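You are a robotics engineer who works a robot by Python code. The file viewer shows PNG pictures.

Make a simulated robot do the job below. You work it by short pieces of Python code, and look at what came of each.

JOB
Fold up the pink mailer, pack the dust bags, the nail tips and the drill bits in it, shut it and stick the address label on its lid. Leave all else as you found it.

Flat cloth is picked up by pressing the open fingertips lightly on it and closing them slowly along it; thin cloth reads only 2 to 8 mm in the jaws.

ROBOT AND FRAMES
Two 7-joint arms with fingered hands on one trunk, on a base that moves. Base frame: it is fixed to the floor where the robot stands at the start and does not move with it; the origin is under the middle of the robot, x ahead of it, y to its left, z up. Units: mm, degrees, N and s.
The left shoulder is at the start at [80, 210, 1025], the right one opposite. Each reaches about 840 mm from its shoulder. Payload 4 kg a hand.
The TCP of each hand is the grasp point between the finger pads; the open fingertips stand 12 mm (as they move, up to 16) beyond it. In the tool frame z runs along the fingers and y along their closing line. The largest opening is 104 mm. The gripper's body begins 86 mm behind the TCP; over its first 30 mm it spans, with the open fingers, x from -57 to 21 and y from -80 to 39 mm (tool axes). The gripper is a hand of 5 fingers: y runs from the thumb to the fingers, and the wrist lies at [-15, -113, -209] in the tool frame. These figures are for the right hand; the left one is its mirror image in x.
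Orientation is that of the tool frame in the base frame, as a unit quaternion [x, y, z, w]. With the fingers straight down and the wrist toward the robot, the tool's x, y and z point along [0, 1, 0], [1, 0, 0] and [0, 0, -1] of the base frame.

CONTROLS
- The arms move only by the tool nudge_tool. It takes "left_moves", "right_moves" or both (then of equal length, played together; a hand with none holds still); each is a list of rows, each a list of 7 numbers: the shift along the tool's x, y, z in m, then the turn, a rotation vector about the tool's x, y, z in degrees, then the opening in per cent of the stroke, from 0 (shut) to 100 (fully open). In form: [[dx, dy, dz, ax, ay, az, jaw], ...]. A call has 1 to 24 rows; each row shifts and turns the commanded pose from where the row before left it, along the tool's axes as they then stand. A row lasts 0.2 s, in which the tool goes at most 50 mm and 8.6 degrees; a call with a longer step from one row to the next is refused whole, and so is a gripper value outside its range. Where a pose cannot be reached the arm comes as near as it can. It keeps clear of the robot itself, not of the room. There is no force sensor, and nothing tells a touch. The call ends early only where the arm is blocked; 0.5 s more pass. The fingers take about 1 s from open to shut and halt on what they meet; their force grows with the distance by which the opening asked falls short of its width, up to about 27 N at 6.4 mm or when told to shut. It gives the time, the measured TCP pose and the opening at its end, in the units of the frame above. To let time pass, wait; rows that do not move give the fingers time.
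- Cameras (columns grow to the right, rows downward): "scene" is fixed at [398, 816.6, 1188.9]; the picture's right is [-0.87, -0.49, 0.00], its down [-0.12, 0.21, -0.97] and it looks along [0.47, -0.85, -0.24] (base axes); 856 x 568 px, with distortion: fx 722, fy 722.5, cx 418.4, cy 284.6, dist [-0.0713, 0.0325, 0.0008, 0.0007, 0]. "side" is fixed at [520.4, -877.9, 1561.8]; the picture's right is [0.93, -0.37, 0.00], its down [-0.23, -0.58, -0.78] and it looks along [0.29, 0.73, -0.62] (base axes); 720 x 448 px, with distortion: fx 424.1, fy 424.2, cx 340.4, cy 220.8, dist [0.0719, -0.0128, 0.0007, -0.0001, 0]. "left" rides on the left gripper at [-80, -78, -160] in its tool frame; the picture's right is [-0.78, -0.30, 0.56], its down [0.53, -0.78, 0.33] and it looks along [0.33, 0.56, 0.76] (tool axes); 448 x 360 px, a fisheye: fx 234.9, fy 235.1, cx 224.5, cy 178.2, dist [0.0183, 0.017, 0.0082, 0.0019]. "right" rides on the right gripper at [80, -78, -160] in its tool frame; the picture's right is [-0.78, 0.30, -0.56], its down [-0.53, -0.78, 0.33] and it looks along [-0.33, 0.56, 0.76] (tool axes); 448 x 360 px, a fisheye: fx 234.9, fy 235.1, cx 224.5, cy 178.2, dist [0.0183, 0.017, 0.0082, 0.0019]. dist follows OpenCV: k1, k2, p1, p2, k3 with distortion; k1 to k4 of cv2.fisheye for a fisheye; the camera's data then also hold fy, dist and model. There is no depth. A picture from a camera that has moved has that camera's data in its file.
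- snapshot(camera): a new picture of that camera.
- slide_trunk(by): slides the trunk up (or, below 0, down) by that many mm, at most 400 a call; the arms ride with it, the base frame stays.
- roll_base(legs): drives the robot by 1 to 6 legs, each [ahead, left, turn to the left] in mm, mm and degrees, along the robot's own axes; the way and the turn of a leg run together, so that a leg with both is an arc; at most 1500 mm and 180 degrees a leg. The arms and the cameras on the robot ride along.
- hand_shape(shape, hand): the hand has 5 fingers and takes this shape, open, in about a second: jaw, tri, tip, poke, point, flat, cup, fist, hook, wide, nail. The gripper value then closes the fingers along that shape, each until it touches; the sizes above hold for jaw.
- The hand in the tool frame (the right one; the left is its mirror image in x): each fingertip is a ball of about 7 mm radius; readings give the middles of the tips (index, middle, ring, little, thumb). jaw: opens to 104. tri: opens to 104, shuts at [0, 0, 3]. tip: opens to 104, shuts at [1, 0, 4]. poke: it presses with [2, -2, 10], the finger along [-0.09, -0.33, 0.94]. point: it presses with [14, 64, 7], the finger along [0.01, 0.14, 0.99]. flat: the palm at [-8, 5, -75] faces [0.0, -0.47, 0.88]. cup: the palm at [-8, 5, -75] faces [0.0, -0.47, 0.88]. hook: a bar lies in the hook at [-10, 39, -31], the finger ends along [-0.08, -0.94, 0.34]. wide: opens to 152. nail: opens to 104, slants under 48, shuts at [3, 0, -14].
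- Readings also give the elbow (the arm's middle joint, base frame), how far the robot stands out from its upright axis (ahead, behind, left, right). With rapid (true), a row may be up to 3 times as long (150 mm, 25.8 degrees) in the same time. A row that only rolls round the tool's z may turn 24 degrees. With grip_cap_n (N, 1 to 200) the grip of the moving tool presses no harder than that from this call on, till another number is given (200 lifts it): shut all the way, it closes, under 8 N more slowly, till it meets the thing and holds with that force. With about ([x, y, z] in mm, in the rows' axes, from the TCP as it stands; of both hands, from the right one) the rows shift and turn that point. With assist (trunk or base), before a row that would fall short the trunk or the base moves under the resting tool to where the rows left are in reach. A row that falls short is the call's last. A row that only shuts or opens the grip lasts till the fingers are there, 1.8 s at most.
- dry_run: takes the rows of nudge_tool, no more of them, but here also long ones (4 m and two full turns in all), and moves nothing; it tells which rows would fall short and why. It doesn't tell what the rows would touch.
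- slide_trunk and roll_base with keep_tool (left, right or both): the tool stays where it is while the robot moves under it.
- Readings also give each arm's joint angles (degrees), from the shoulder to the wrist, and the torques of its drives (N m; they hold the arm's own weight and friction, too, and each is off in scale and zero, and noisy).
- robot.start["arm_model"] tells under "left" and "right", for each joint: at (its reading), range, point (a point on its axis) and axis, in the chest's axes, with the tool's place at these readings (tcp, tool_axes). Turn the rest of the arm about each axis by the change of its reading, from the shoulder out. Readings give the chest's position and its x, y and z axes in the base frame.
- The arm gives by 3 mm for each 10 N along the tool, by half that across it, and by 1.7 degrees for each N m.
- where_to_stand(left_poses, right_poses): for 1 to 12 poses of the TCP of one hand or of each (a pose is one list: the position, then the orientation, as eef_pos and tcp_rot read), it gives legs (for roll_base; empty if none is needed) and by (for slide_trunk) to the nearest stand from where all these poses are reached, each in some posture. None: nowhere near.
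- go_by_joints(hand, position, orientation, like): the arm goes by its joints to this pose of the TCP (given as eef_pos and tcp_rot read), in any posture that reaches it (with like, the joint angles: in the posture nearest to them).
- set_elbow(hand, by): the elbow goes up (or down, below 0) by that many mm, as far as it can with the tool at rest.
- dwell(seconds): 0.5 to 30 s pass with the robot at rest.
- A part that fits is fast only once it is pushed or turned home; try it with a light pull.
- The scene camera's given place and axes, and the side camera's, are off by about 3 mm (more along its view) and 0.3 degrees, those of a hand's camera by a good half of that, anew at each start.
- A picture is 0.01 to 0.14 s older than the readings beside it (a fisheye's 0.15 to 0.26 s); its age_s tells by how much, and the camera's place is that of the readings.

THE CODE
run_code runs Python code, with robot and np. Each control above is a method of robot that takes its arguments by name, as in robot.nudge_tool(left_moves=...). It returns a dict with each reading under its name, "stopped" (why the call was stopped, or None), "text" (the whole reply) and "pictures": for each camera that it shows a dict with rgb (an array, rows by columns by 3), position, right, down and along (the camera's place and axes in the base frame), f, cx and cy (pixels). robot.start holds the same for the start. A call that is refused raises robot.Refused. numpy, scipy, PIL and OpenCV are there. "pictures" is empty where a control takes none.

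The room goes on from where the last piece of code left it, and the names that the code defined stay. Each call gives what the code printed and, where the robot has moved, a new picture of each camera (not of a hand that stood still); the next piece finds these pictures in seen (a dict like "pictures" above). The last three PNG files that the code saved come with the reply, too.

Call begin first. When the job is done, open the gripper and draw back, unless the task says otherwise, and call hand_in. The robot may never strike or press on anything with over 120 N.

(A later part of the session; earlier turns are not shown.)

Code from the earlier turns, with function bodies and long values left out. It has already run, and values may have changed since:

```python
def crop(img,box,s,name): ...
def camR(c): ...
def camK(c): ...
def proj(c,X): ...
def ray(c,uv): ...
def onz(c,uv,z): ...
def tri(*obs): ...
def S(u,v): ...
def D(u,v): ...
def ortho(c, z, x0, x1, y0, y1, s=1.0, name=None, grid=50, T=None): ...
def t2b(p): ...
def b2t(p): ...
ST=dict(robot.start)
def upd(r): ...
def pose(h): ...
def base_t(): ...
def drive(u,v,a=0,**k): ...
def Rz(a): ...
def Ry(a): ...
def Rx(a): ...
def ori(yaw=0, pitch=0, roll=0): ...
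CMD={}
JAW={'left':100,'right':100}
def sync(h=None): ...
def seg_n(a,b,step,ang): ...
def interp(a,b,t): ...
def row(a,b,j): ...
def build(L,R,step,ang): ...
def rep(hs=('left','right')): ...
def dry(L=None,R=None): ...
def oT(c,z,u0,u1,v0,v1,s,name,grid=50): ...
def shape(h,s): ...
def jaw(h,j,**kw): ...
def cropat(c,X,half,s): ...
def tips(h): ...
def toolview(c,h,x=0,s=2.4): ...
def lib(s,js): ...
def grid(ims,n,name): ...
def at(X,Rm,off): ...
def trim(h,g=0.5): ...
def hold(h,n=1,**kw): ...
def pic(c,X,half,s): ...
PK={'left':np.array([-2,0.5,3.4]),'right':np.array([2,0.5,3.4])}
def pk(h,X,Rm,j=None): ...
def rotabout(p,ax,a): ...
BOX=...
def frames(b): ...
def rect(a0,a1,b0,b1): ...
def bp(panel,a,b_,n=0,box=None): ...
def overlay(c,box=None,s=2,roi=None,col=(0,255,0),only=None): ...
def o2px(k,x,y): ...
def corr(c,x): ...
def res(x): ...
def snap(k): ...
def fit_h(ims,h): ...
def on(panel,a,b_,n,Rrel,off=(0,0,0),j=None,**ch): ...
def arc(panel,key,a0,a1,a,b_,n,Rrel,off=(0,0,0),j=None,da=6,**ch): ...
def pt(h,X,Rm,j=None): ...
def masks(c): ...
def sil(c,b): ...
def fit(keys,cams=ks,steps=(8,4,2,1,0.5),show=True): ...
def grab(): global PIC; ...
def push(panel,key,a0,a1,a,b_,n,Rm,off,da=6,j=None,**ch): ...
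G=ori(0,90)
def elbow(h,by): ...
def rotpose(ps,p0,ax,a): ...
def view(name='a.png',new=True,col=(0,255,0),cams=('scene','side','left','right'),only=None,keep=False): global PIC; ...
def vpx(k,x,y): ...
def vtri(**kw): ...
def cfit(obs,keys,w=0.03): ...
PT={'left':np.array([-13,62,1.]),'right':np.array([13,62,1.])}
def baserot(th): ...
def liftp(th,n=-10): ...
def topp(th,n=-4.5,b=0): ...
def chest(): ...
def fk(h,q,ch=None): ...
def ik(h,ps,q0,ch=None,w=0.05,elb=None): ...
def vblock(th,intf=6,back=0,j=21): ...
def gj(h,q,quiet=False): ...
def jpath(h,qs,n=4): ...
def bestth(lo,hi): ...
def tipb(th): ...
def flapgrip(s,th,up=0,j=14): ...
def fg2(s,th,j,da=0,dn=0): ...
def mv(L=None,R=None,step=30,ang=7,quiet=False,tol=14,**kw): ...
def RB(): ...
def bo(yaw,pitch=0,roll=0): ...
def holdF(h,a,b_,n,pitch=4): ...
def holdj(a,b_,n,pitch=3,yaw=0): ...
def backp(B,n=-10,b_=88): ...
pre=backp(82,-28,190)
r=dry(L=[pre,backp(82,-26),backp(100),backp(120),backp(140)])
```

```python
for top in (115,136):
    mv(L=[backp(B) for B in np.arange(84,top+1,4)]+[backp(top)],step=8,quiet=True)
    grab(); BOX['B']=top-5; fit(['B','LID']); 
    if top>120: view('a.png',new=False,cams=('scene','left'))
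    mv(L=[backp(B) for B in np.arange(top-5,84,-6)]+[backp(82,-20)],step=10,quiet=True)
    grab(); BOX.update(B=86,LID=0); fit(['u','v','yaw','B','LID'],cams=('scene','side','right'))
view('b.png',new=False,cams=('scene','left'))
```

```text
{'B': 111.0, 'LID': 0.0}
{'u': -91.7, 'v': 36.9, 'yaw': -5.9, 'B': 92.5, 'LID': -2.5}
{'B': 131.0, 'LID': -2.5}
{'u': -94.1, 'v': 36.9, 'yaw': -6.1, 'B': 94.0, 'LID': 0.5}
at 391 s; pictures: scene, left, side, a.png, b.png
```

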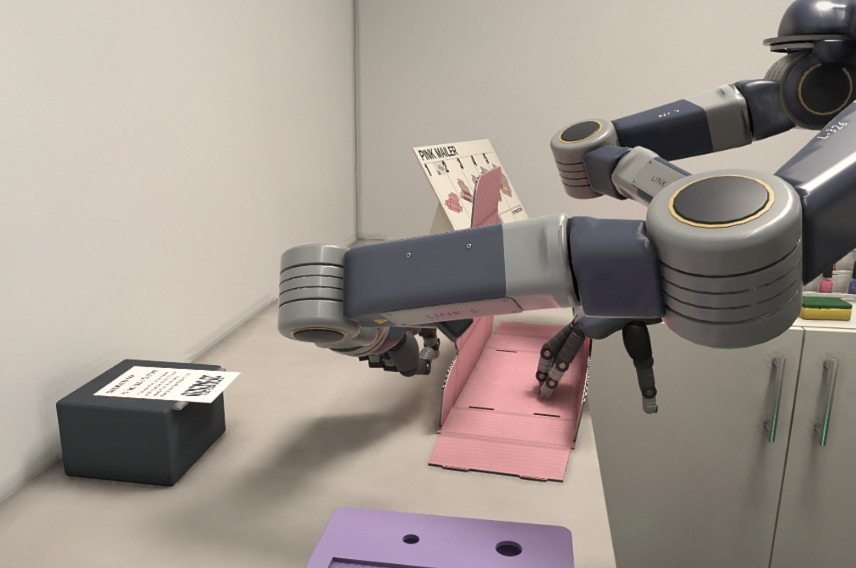

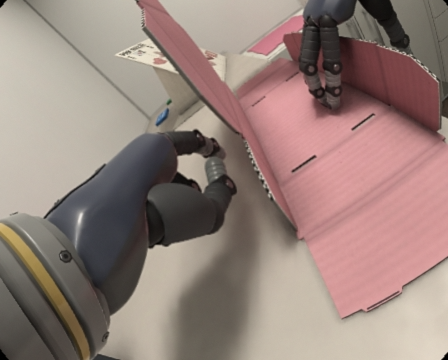

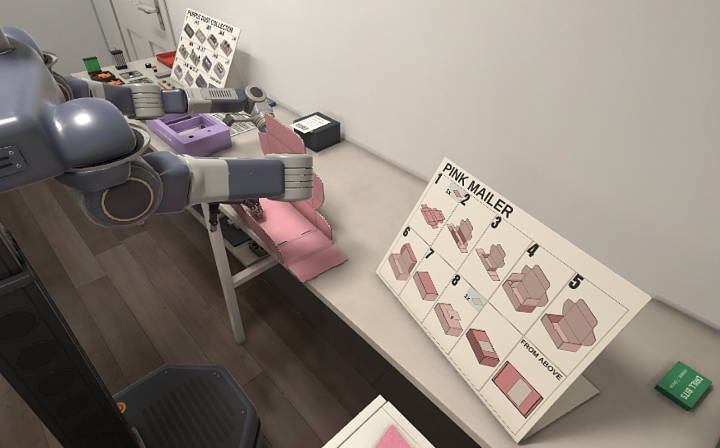

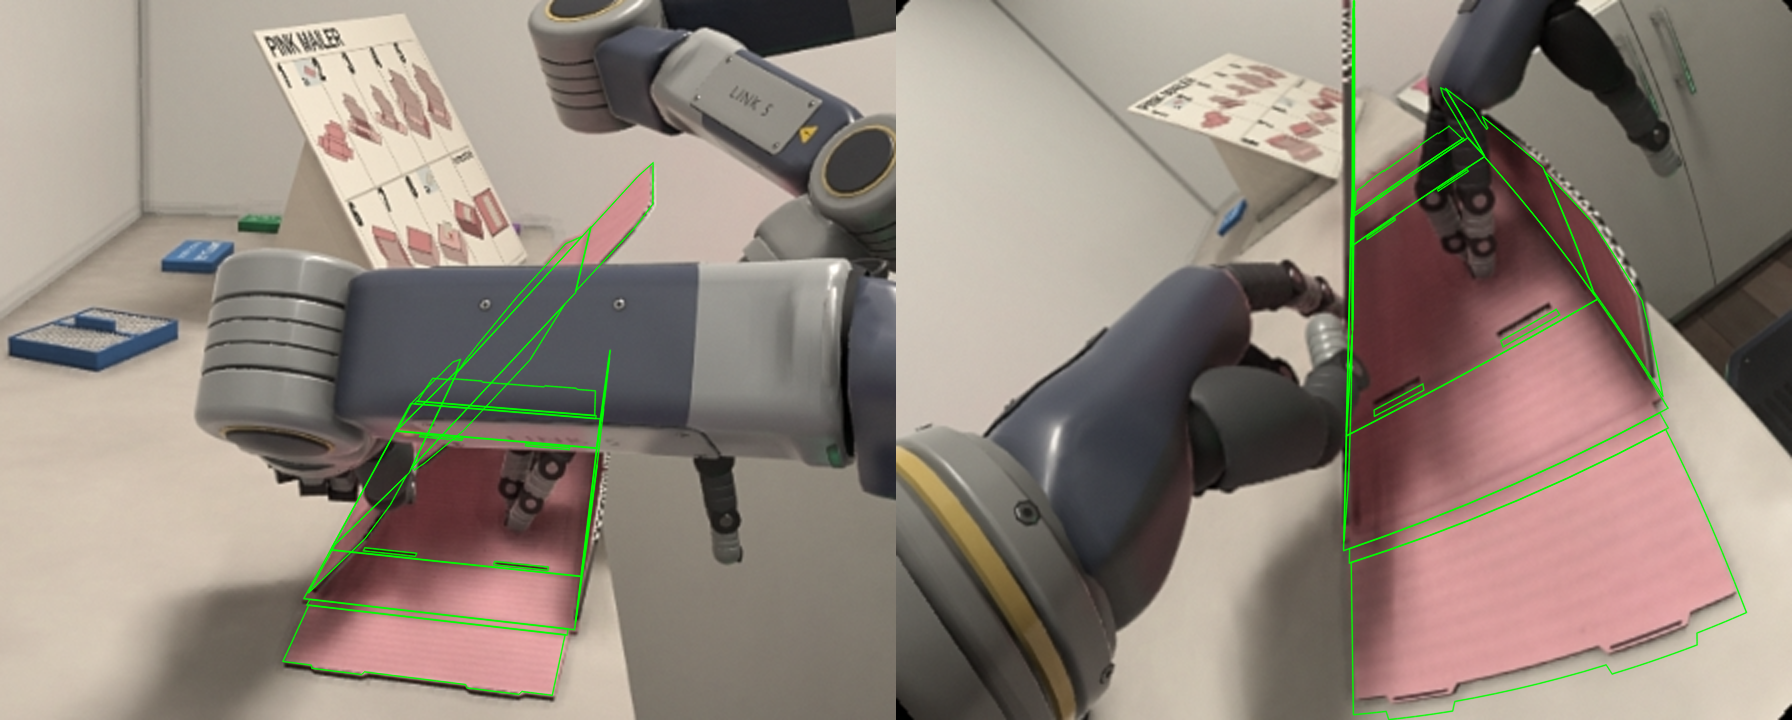

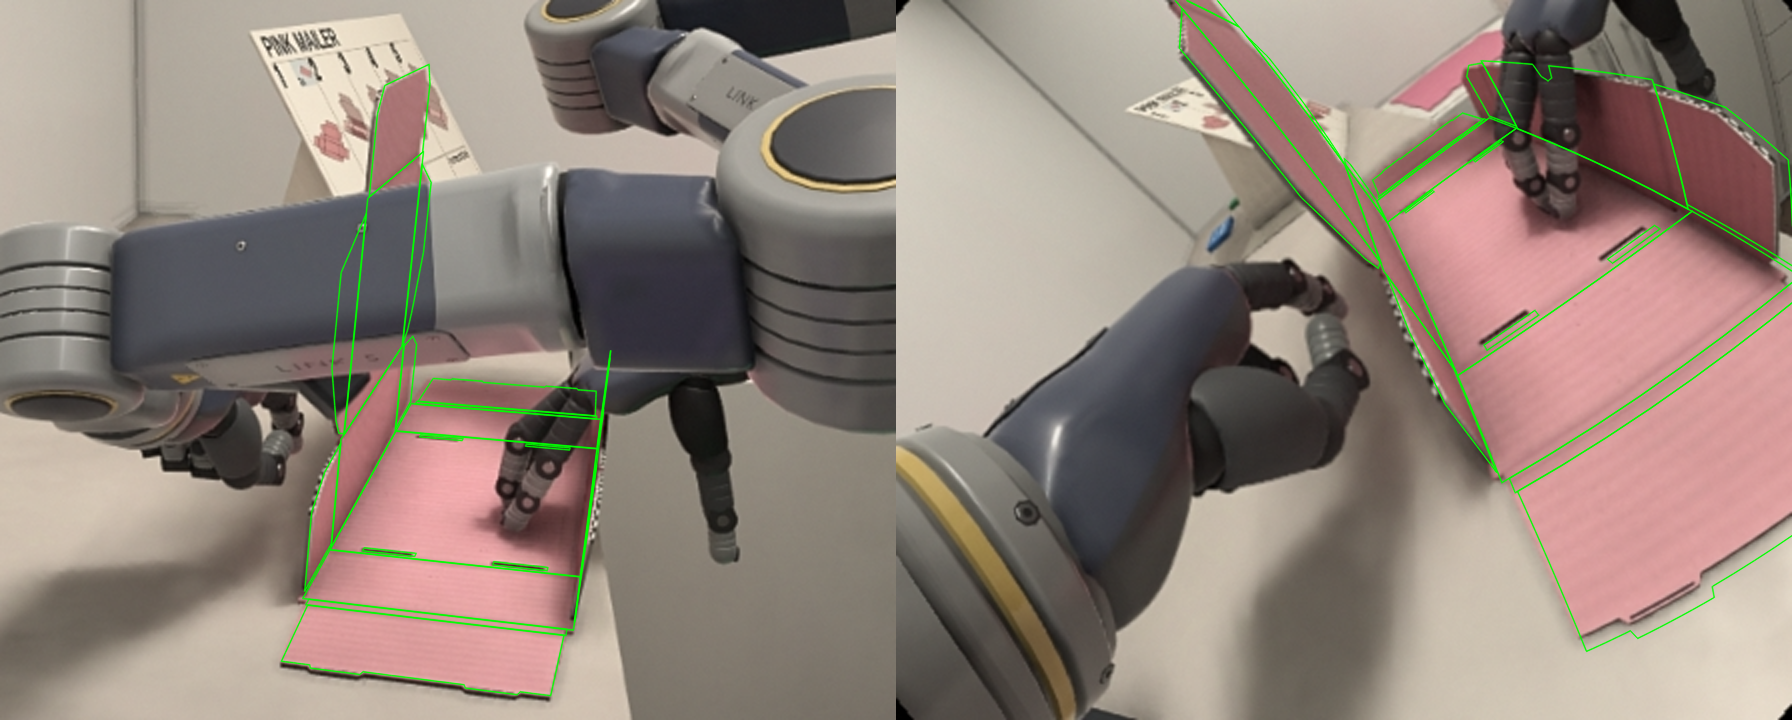

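```python
BOX.update(B=92,LID=0,u=-93)
mv(R=[holdj(-22,50,18),holdj(-22,-25,18)],step=20,quiet=True); mv(R=holdj(-22,-25,-1),step=8,quiet=True)
def earB(s,psi,n=-10,r=45,h=28):
    nm='BL' if s>0 else 'BR'; hd='left' if s>0 else 'right'
    y0=95 if s>0 else 72
    return pt(hd,bp(nm,70.3+h,s*(106+r),n,dict(BOX,**{nm:psi})),bo(-s*(y0+(68-y0)*psi/130),17))
mv(L=[backp(82,-26,140),earB(1,0,-22)],step=15,quiet=True)
mv(L=[earB(1,p) for p in np.arange(0,127,7)],step=8)
BOX['BL']=122; view('a.png',cams=('scene','right'))
mv(L=[earB(1,p) for p in np.arange(119,69,-8)]+[earB(1,70,-40,40,50)],step=12,quiet=True)
mv(L=(bp('base',-10,215,110),bo(-75,5)))
BOX['BL']=88; view('b.png')
```

```text
left pos [-58.9 182.9 874.8] err [0.6 0.8 1.8] rot [-0.4  0.   0.4] open 95.6 q [ 62.  57. -94.  86. 106. -53. -67.] elb [-351.  500. 1062.]
left pos [-81.4 250.7 974. ] err [-1.5 -1.   0.3] rot [-0.1 -0.   0. ] open 0.2 q [ 64.  76. -87.  93. 111. -69. -58.] elb [-347.  539. 1149.]
at 405 s; pictures: scene, right, left, side, a.png, b.png
```

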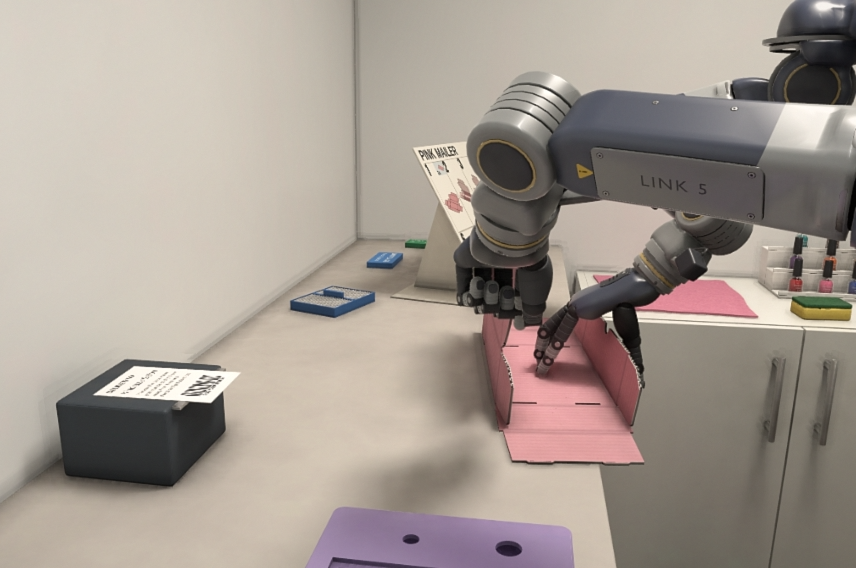

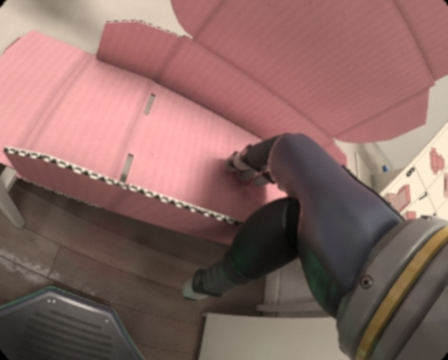

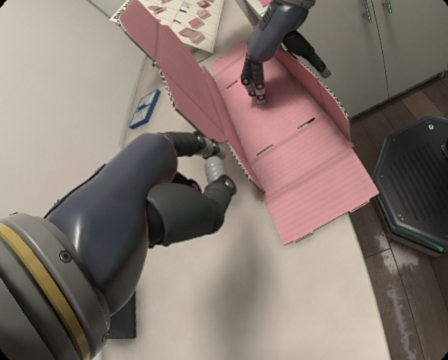

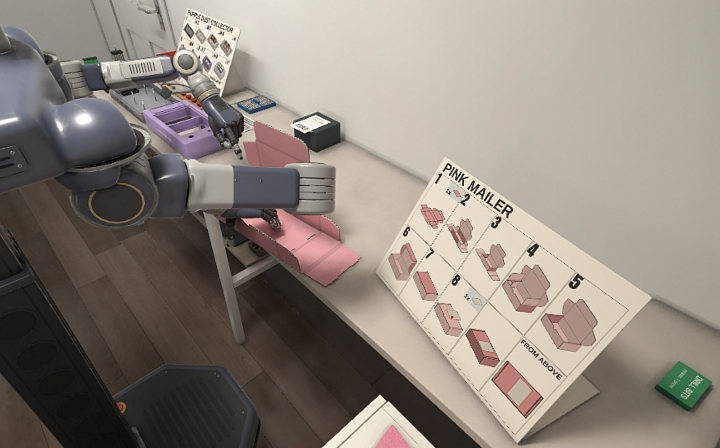

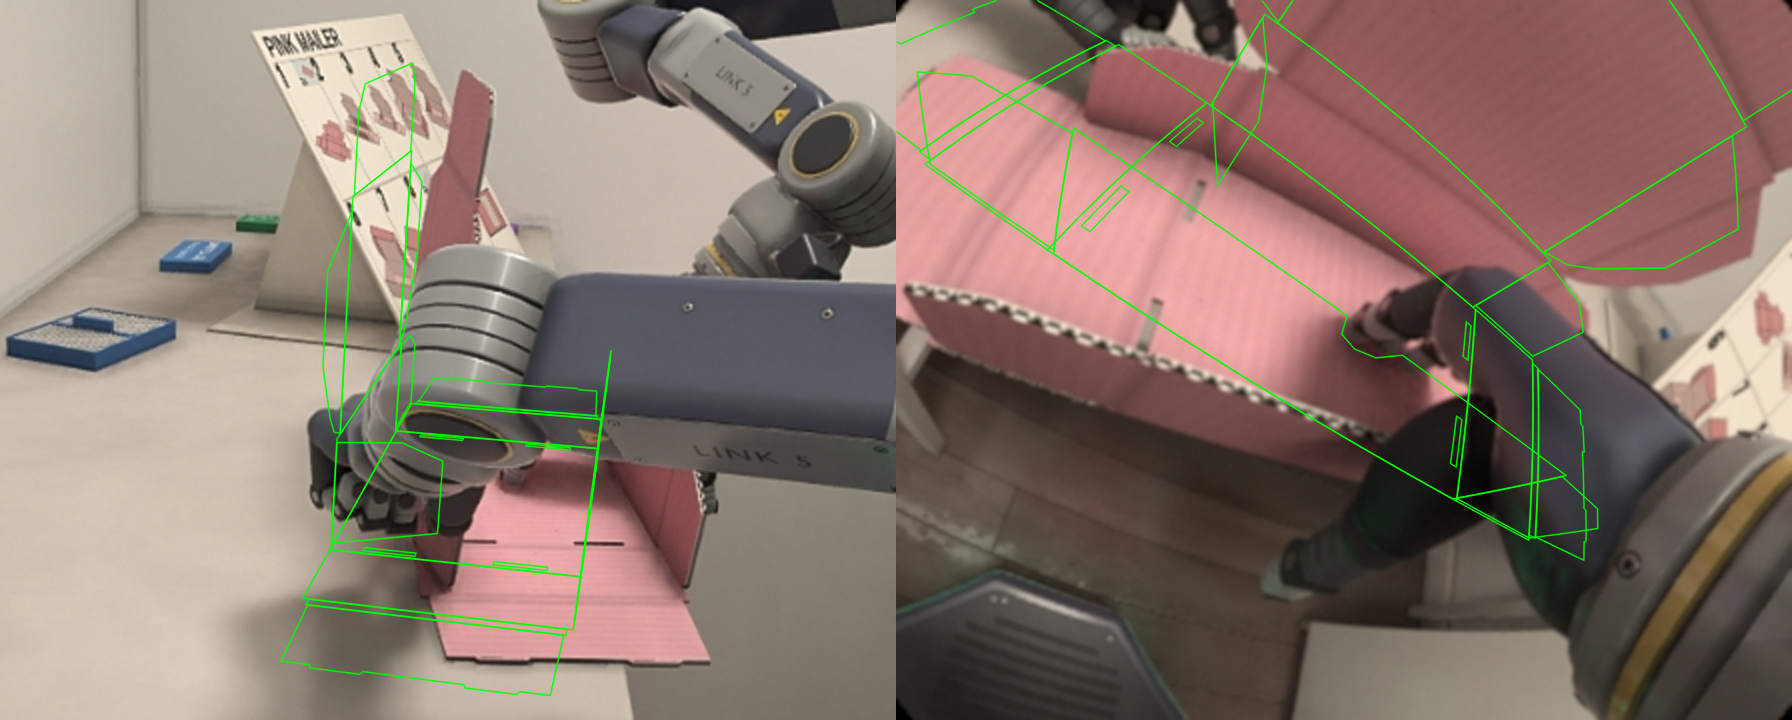

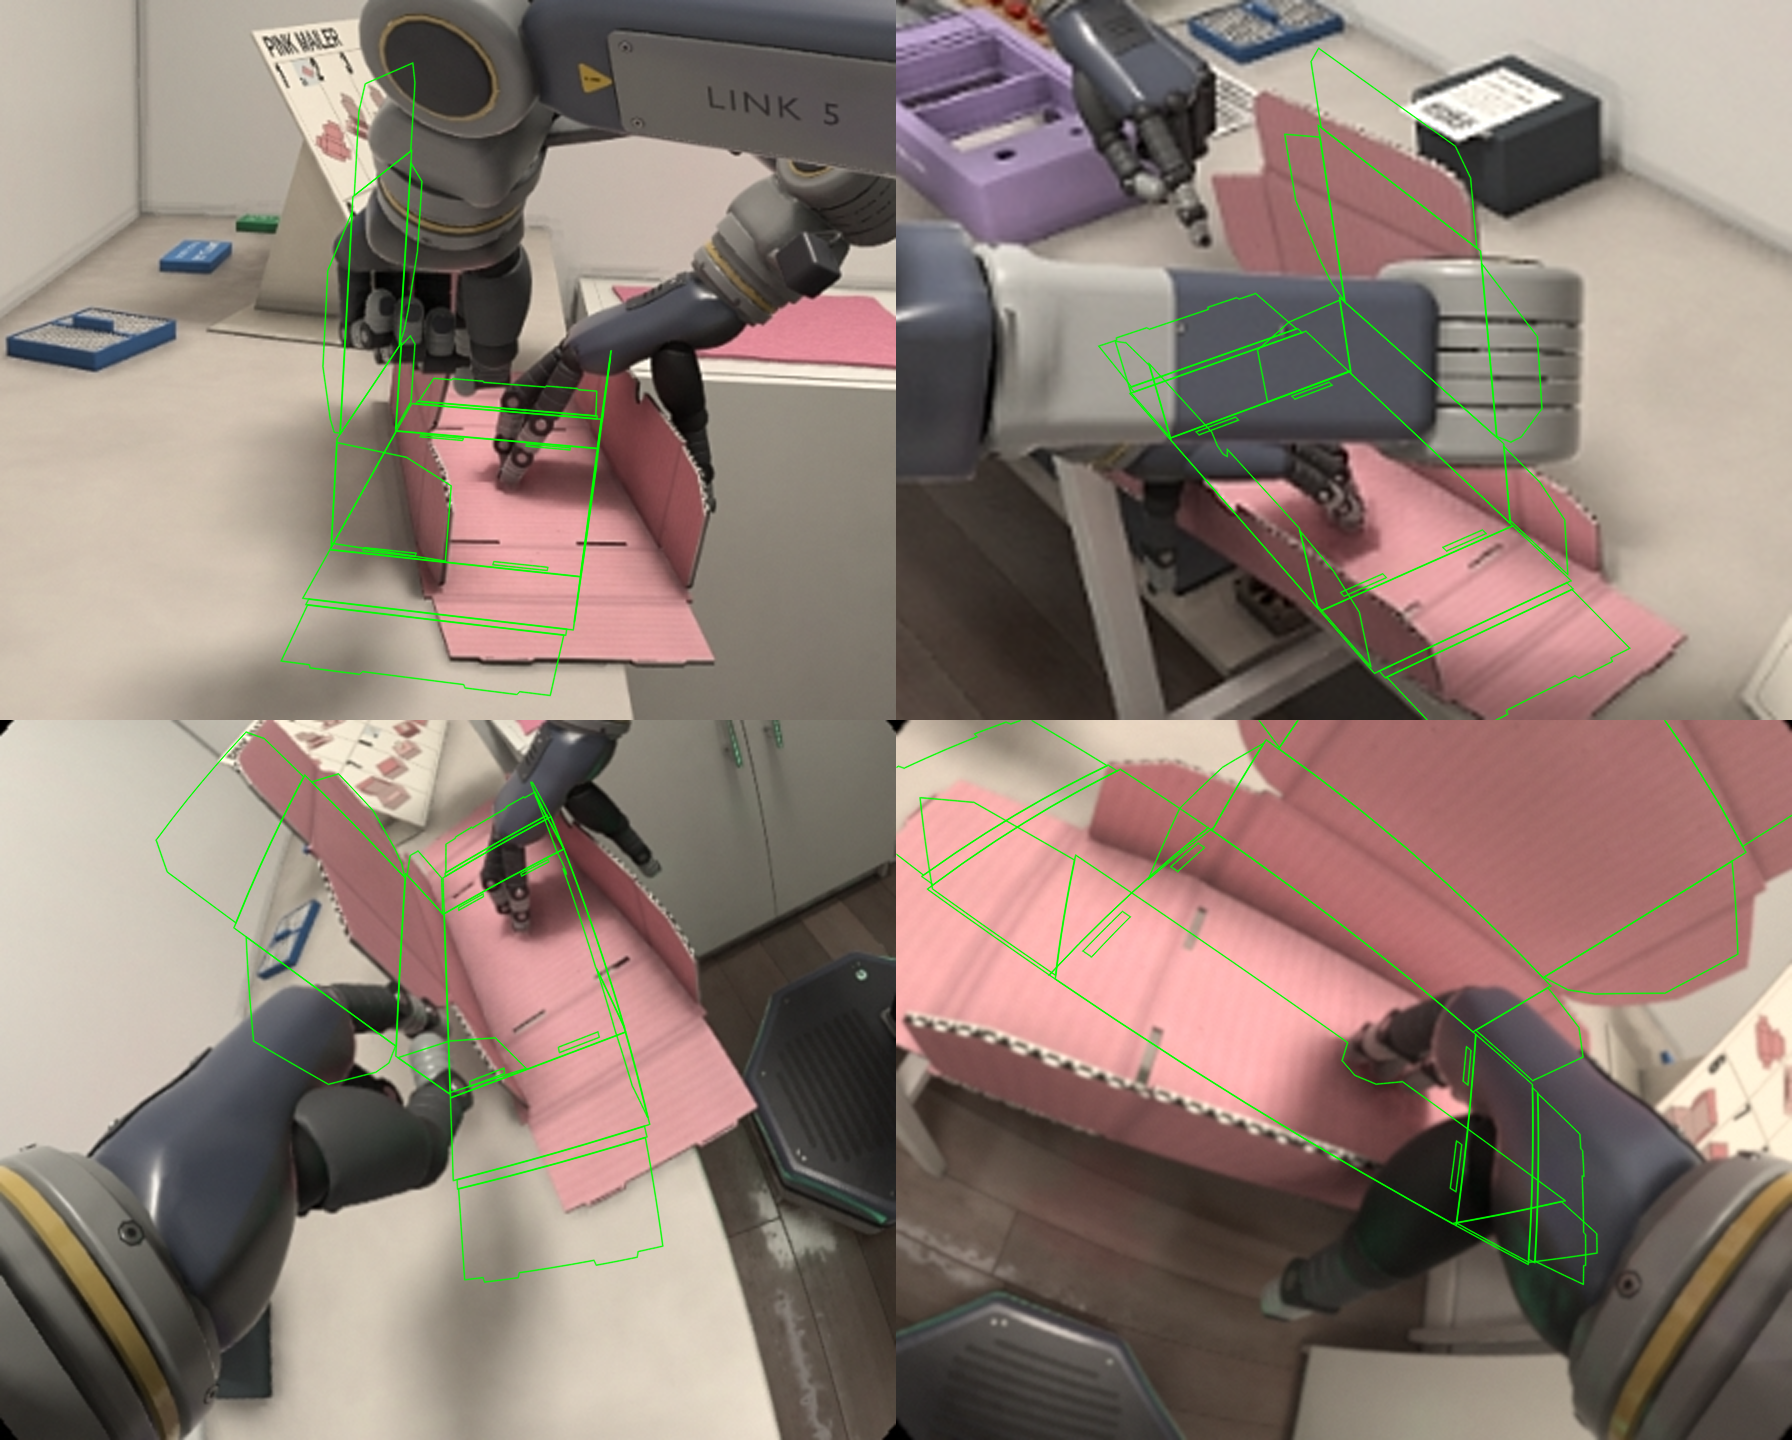

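```python
print(BOX)
BOX['BL']=10
view()
```

```text
{'u': -93, 'v': 36.9, 'yaw': -6.1499999999999995, 'z': 863.7, 'pitch': 0, 'roll': 0, 'F': 86, 'B': 92, 'LID': 0, 'TU': 0, 'FL': 0, 'FR': 0, 'BL': 88, 'BR': 0, 'LL': 0, 'LR': 0, 'SL': 0, 'SR': 0, 'PL': 0, 'PR': 0, 'IL': 0, 'IR': 0}
at 406 s; pictures: a.png
```

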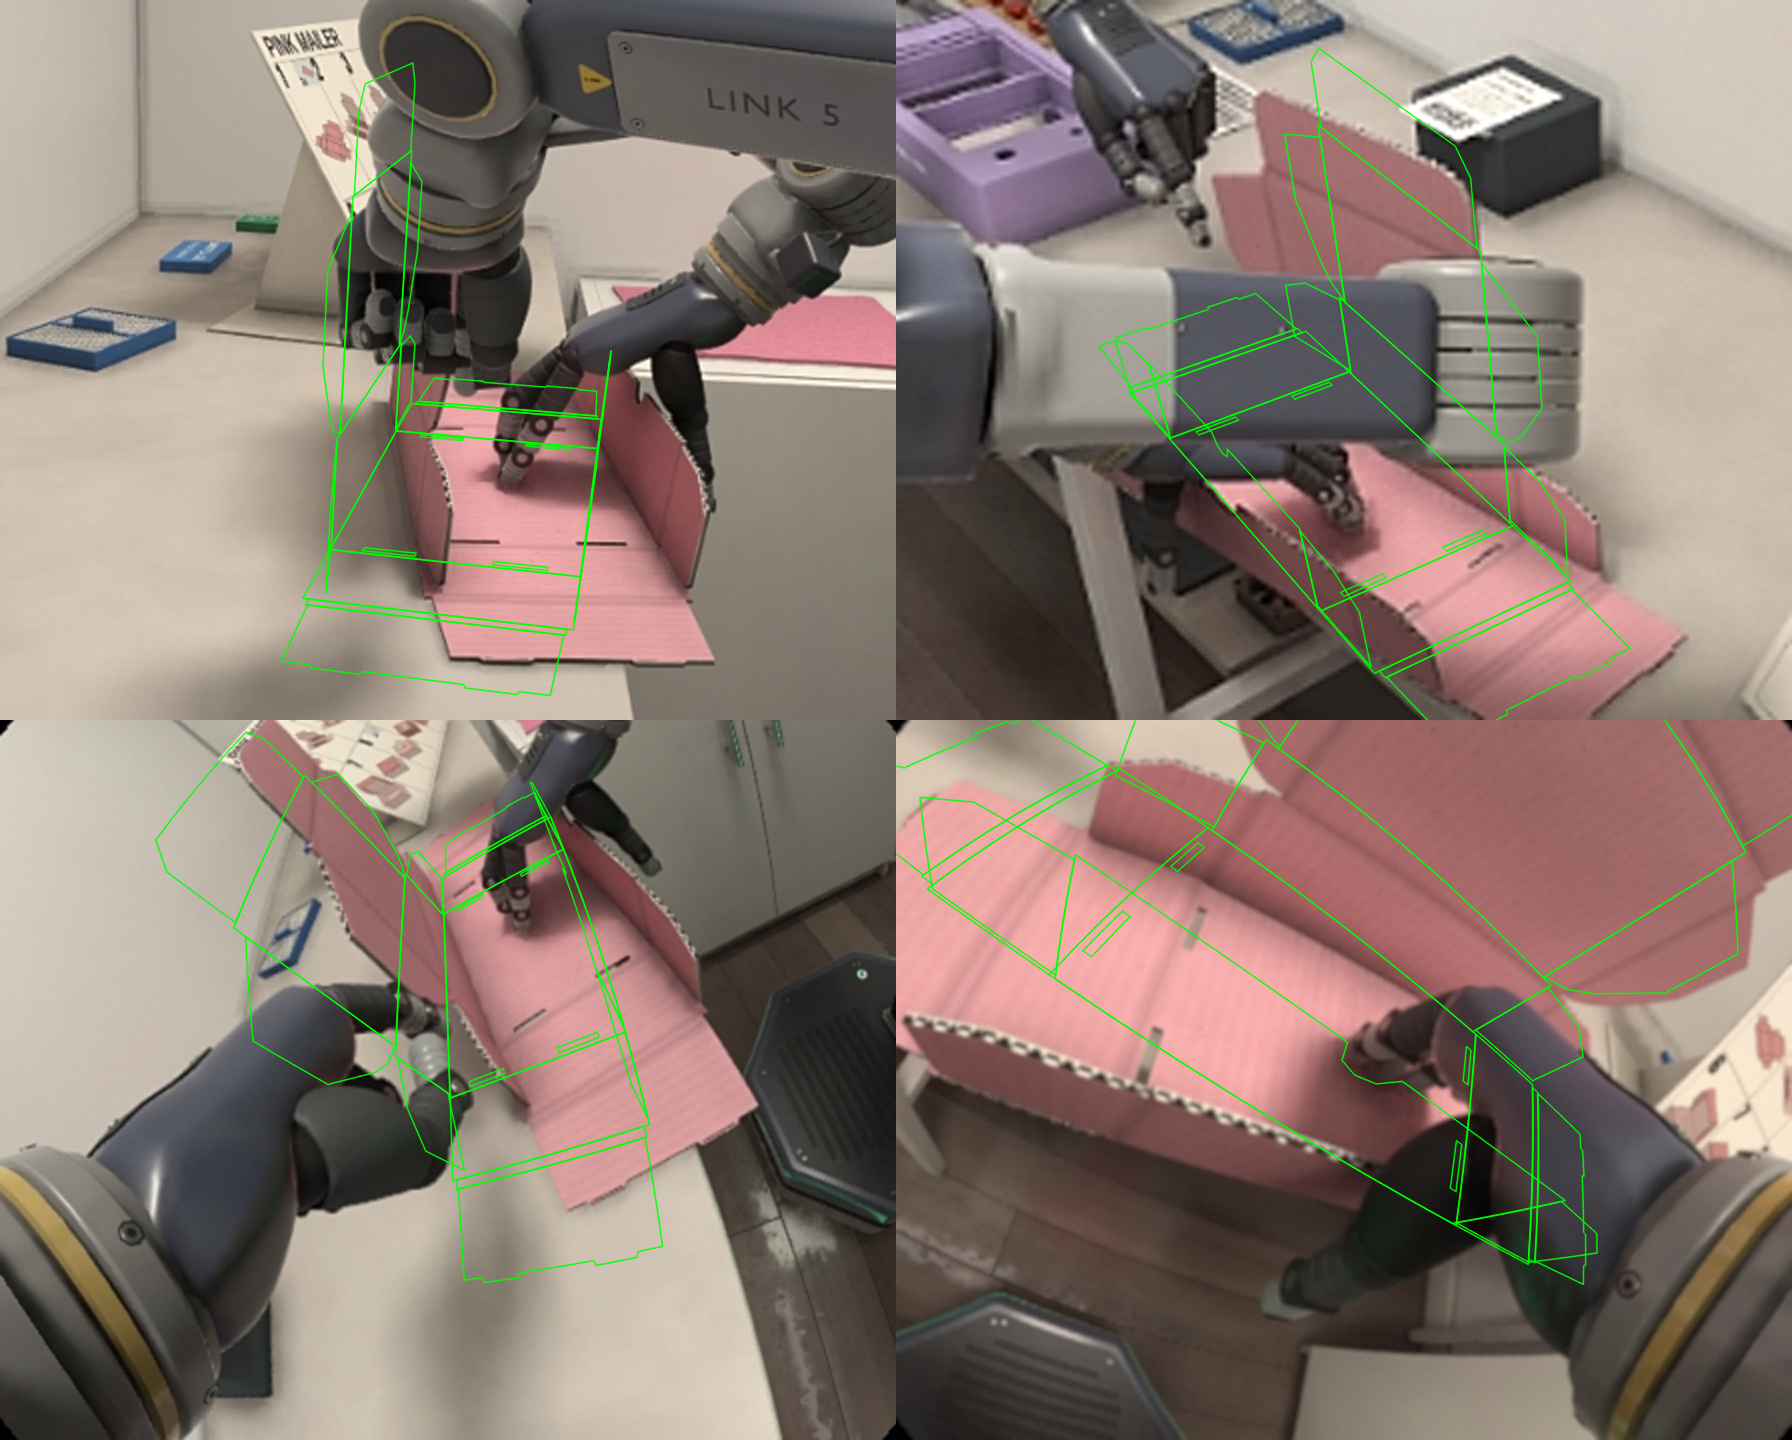

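```python
BOX.update(u=-110,v=30,yaw=18)
cfit([('scene','base',37,103,475,542),('scene','base',-37,103,602,544),('scene','IL',-68,246,713,661),('scene','IL',68,246,449,658),
      ('left','base',37,103,530,1020),('left','base',-37,103,612,968),('right','base',37,103,1196,928),('right','base',-37,103,1152,1052),('side','base',37,-103,1486,556)],['u','v','yaw'])
fit(['B','BL','BR','LID'],steps=(2,1))
view(new=False)
print(ST['right_fingertips'], tips('right'))
print(PT,PK)
```

```text
{'u': -113.8, 'v': 4.0, 'yaw': 7.3} res [3.  3.  2.9 5.6 2.4 2.  0.5 4.2 1.3]
{'B': 95.0, 'BL': 8.0, 'BR': 3.0, 'LID': 1.0}
[[6.3, 57.7, 2.8], [-10.2, 59.3, 4.1], [-28.0, 60.1, -0.3], [-43.1, 56.9, -18.6], [-0.7, -58.8, 2.0]] [[-113.7   19.3  871.3]
 [-113.9    2.7  870.1]
 [-115.6  -15.   874.6]
 [-122.   -29.5  892.6]
 [-229.9   26.   862.5]]
{'left': array([-13.,  62.,   1.]), 'right': array([13., 62.,  1.])} {'left': array([-2. ,  0.5,  3.4]), 'right': array([2. , 0.5, 3.4])}
at 406 s; pictures: a.png
```

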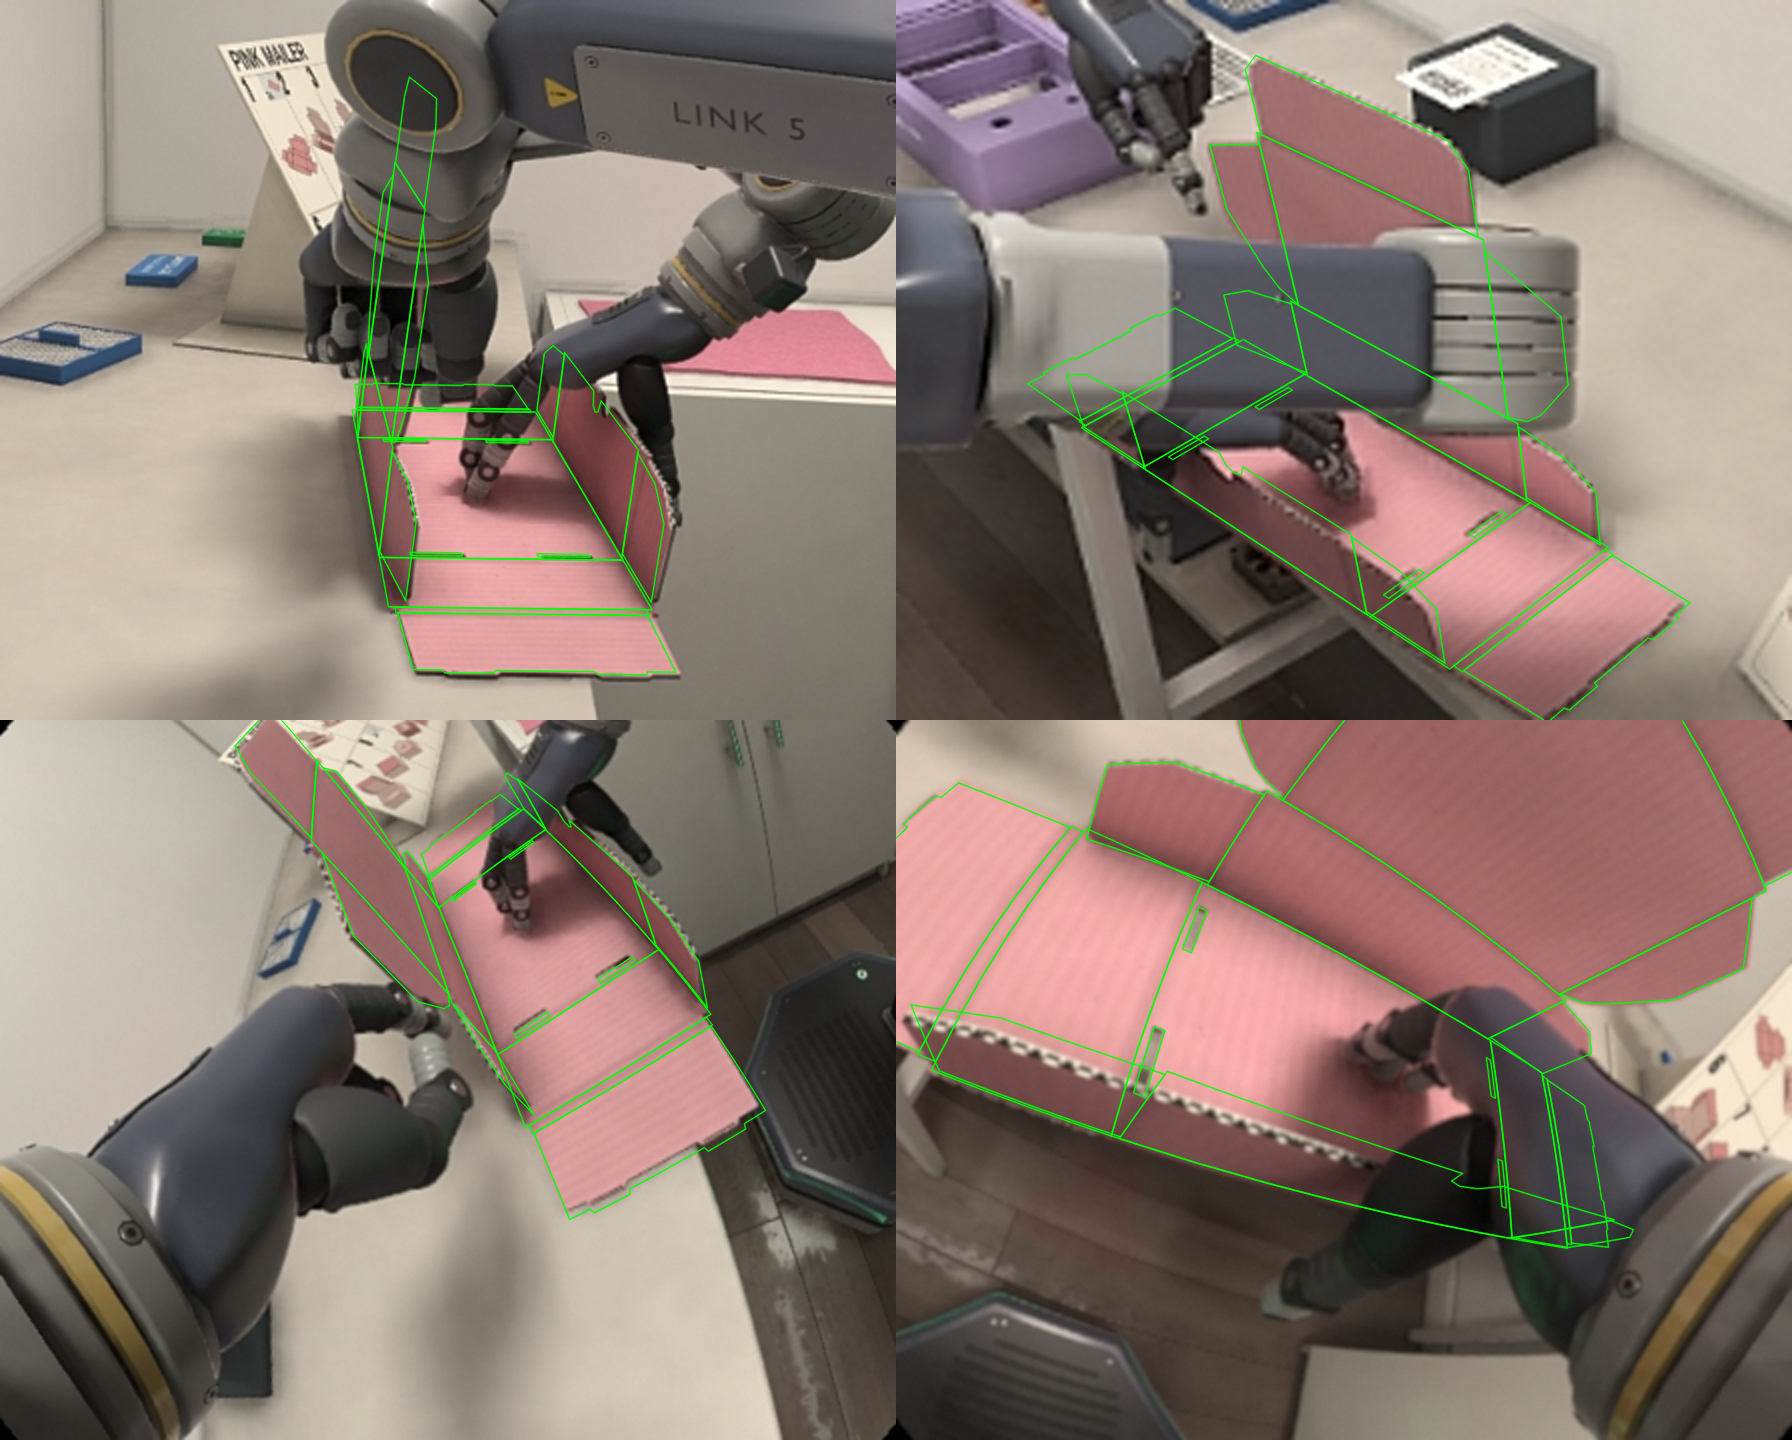

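```python
BOX['F']=82
def hold2(h,a,b_,n,yaw=None,pitch=0.7):
    if yaw is None: yaw=85 if h=='right' else -85
    Rm=bo(yaw,pitch); return (at(bp('base',a,b_,n),Rm,[0,0,3]),Rm,100)
sync(); rep()
p,Rm=pose('right')
path=[(p+[0,0,20],Rm,100),(p+[0,0,95],Rm,100),(p+[10,-40,95],bo(45),100),hold2('right',-17,-50,100),hold2('right',-17,-50,0)]
dry(R=path)
```

```text
left pos [-81.4 250.7 974. ] err [0. 0. 0.] rot [0. 0. 0.] open 0.2 q [ 64.  76. -87.  93. 111. -69. -58.] elb [-347.  539. 1149.]
right pos [-171.7   19.8  869.3] err [0. 0. 0.] rot [0. 0. 0.] open 98.0 q [  16.   72. -120.  119.   23.  -96.  122.] elb [-181. -246. 1138.]
every row is in reach
right fingertips at the last pose, as now bent (base frame): [[654.0, -22.0, 856.0], [669.0, -15.0, 854.0], [684.0, -7.0, 858.0], [700.0, -4.0, 876.0], [705.0, -127.0, 854.0]]
at 406 s; pictures: scene, side
```

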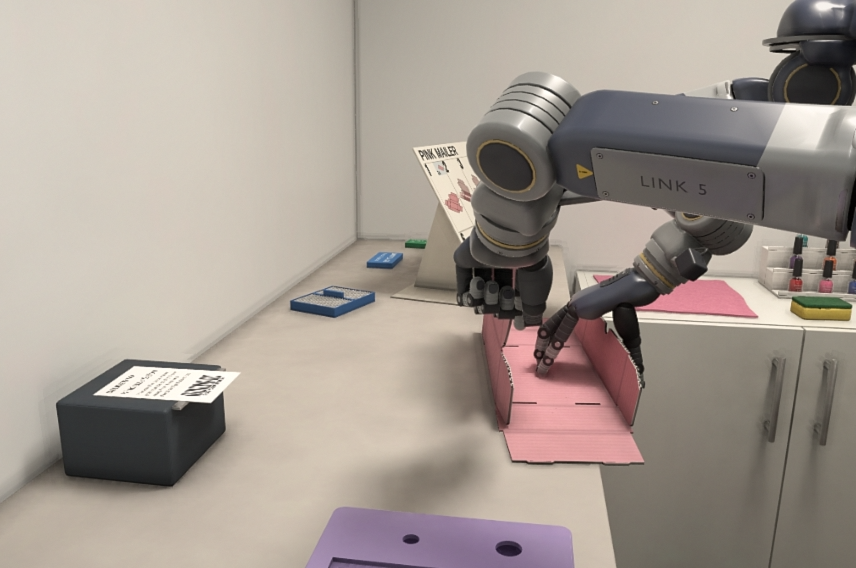

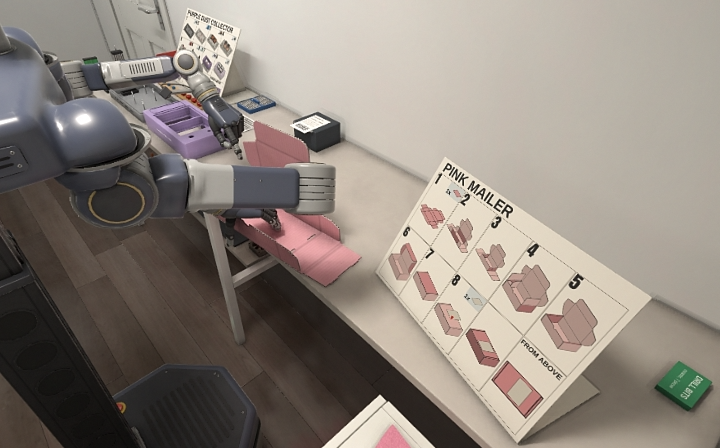

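```python
p,Rm=pose('right')
mv(R=[(p+[0,0,25],Rm,100)],step=12,tol=25); sync('right'); p,Rm=pose('right')
mv(R=[(p+[0,0,85],Rm,100),(p+[5,-40,85],bo(45),100),hold2('right',-17,-50,105)],step=20)
sync('right')
mv(R=[hold2('right',-17,-50,25)],step=20)
print(tips('right'))
view()
```

```text
right pos [-175.1   19.5  887.2] err [-3.3 -0.4 -7.1] rot [0.3 2.1 0.4] open 98.0 q [  17.   75. -116.  121.   28.  -96.  119.] elb [-180. -253. 1147.]
right pos [-123.8  -48.6  970.4] err [ 0.5 -0.8 -1.3] rot [0.4 0.1 0.5] open 97.9 q [ 53.  87. -95. 101. 115. -60. -54.] elb [-283. -402. 1203.]
right pos [-125.2  -48.1  893.9] err [-0.9 -0.3  2.2] rot [-0.3 -0.2 -0.2] open 97.9 q [  52.   77. -105.   97.  107.  -52.  -58.] elb [-293. -396. 1167.]
[[-133.6    9.3  891.5]
 [-116.    10.9  889.9]
 [ -99.4   13.   894.7]
 [ -84.3   10.2  913.1]
 [-122.7 -107.4  892.7]]
at 413 s; pictures: scene, right, side, a.png
```

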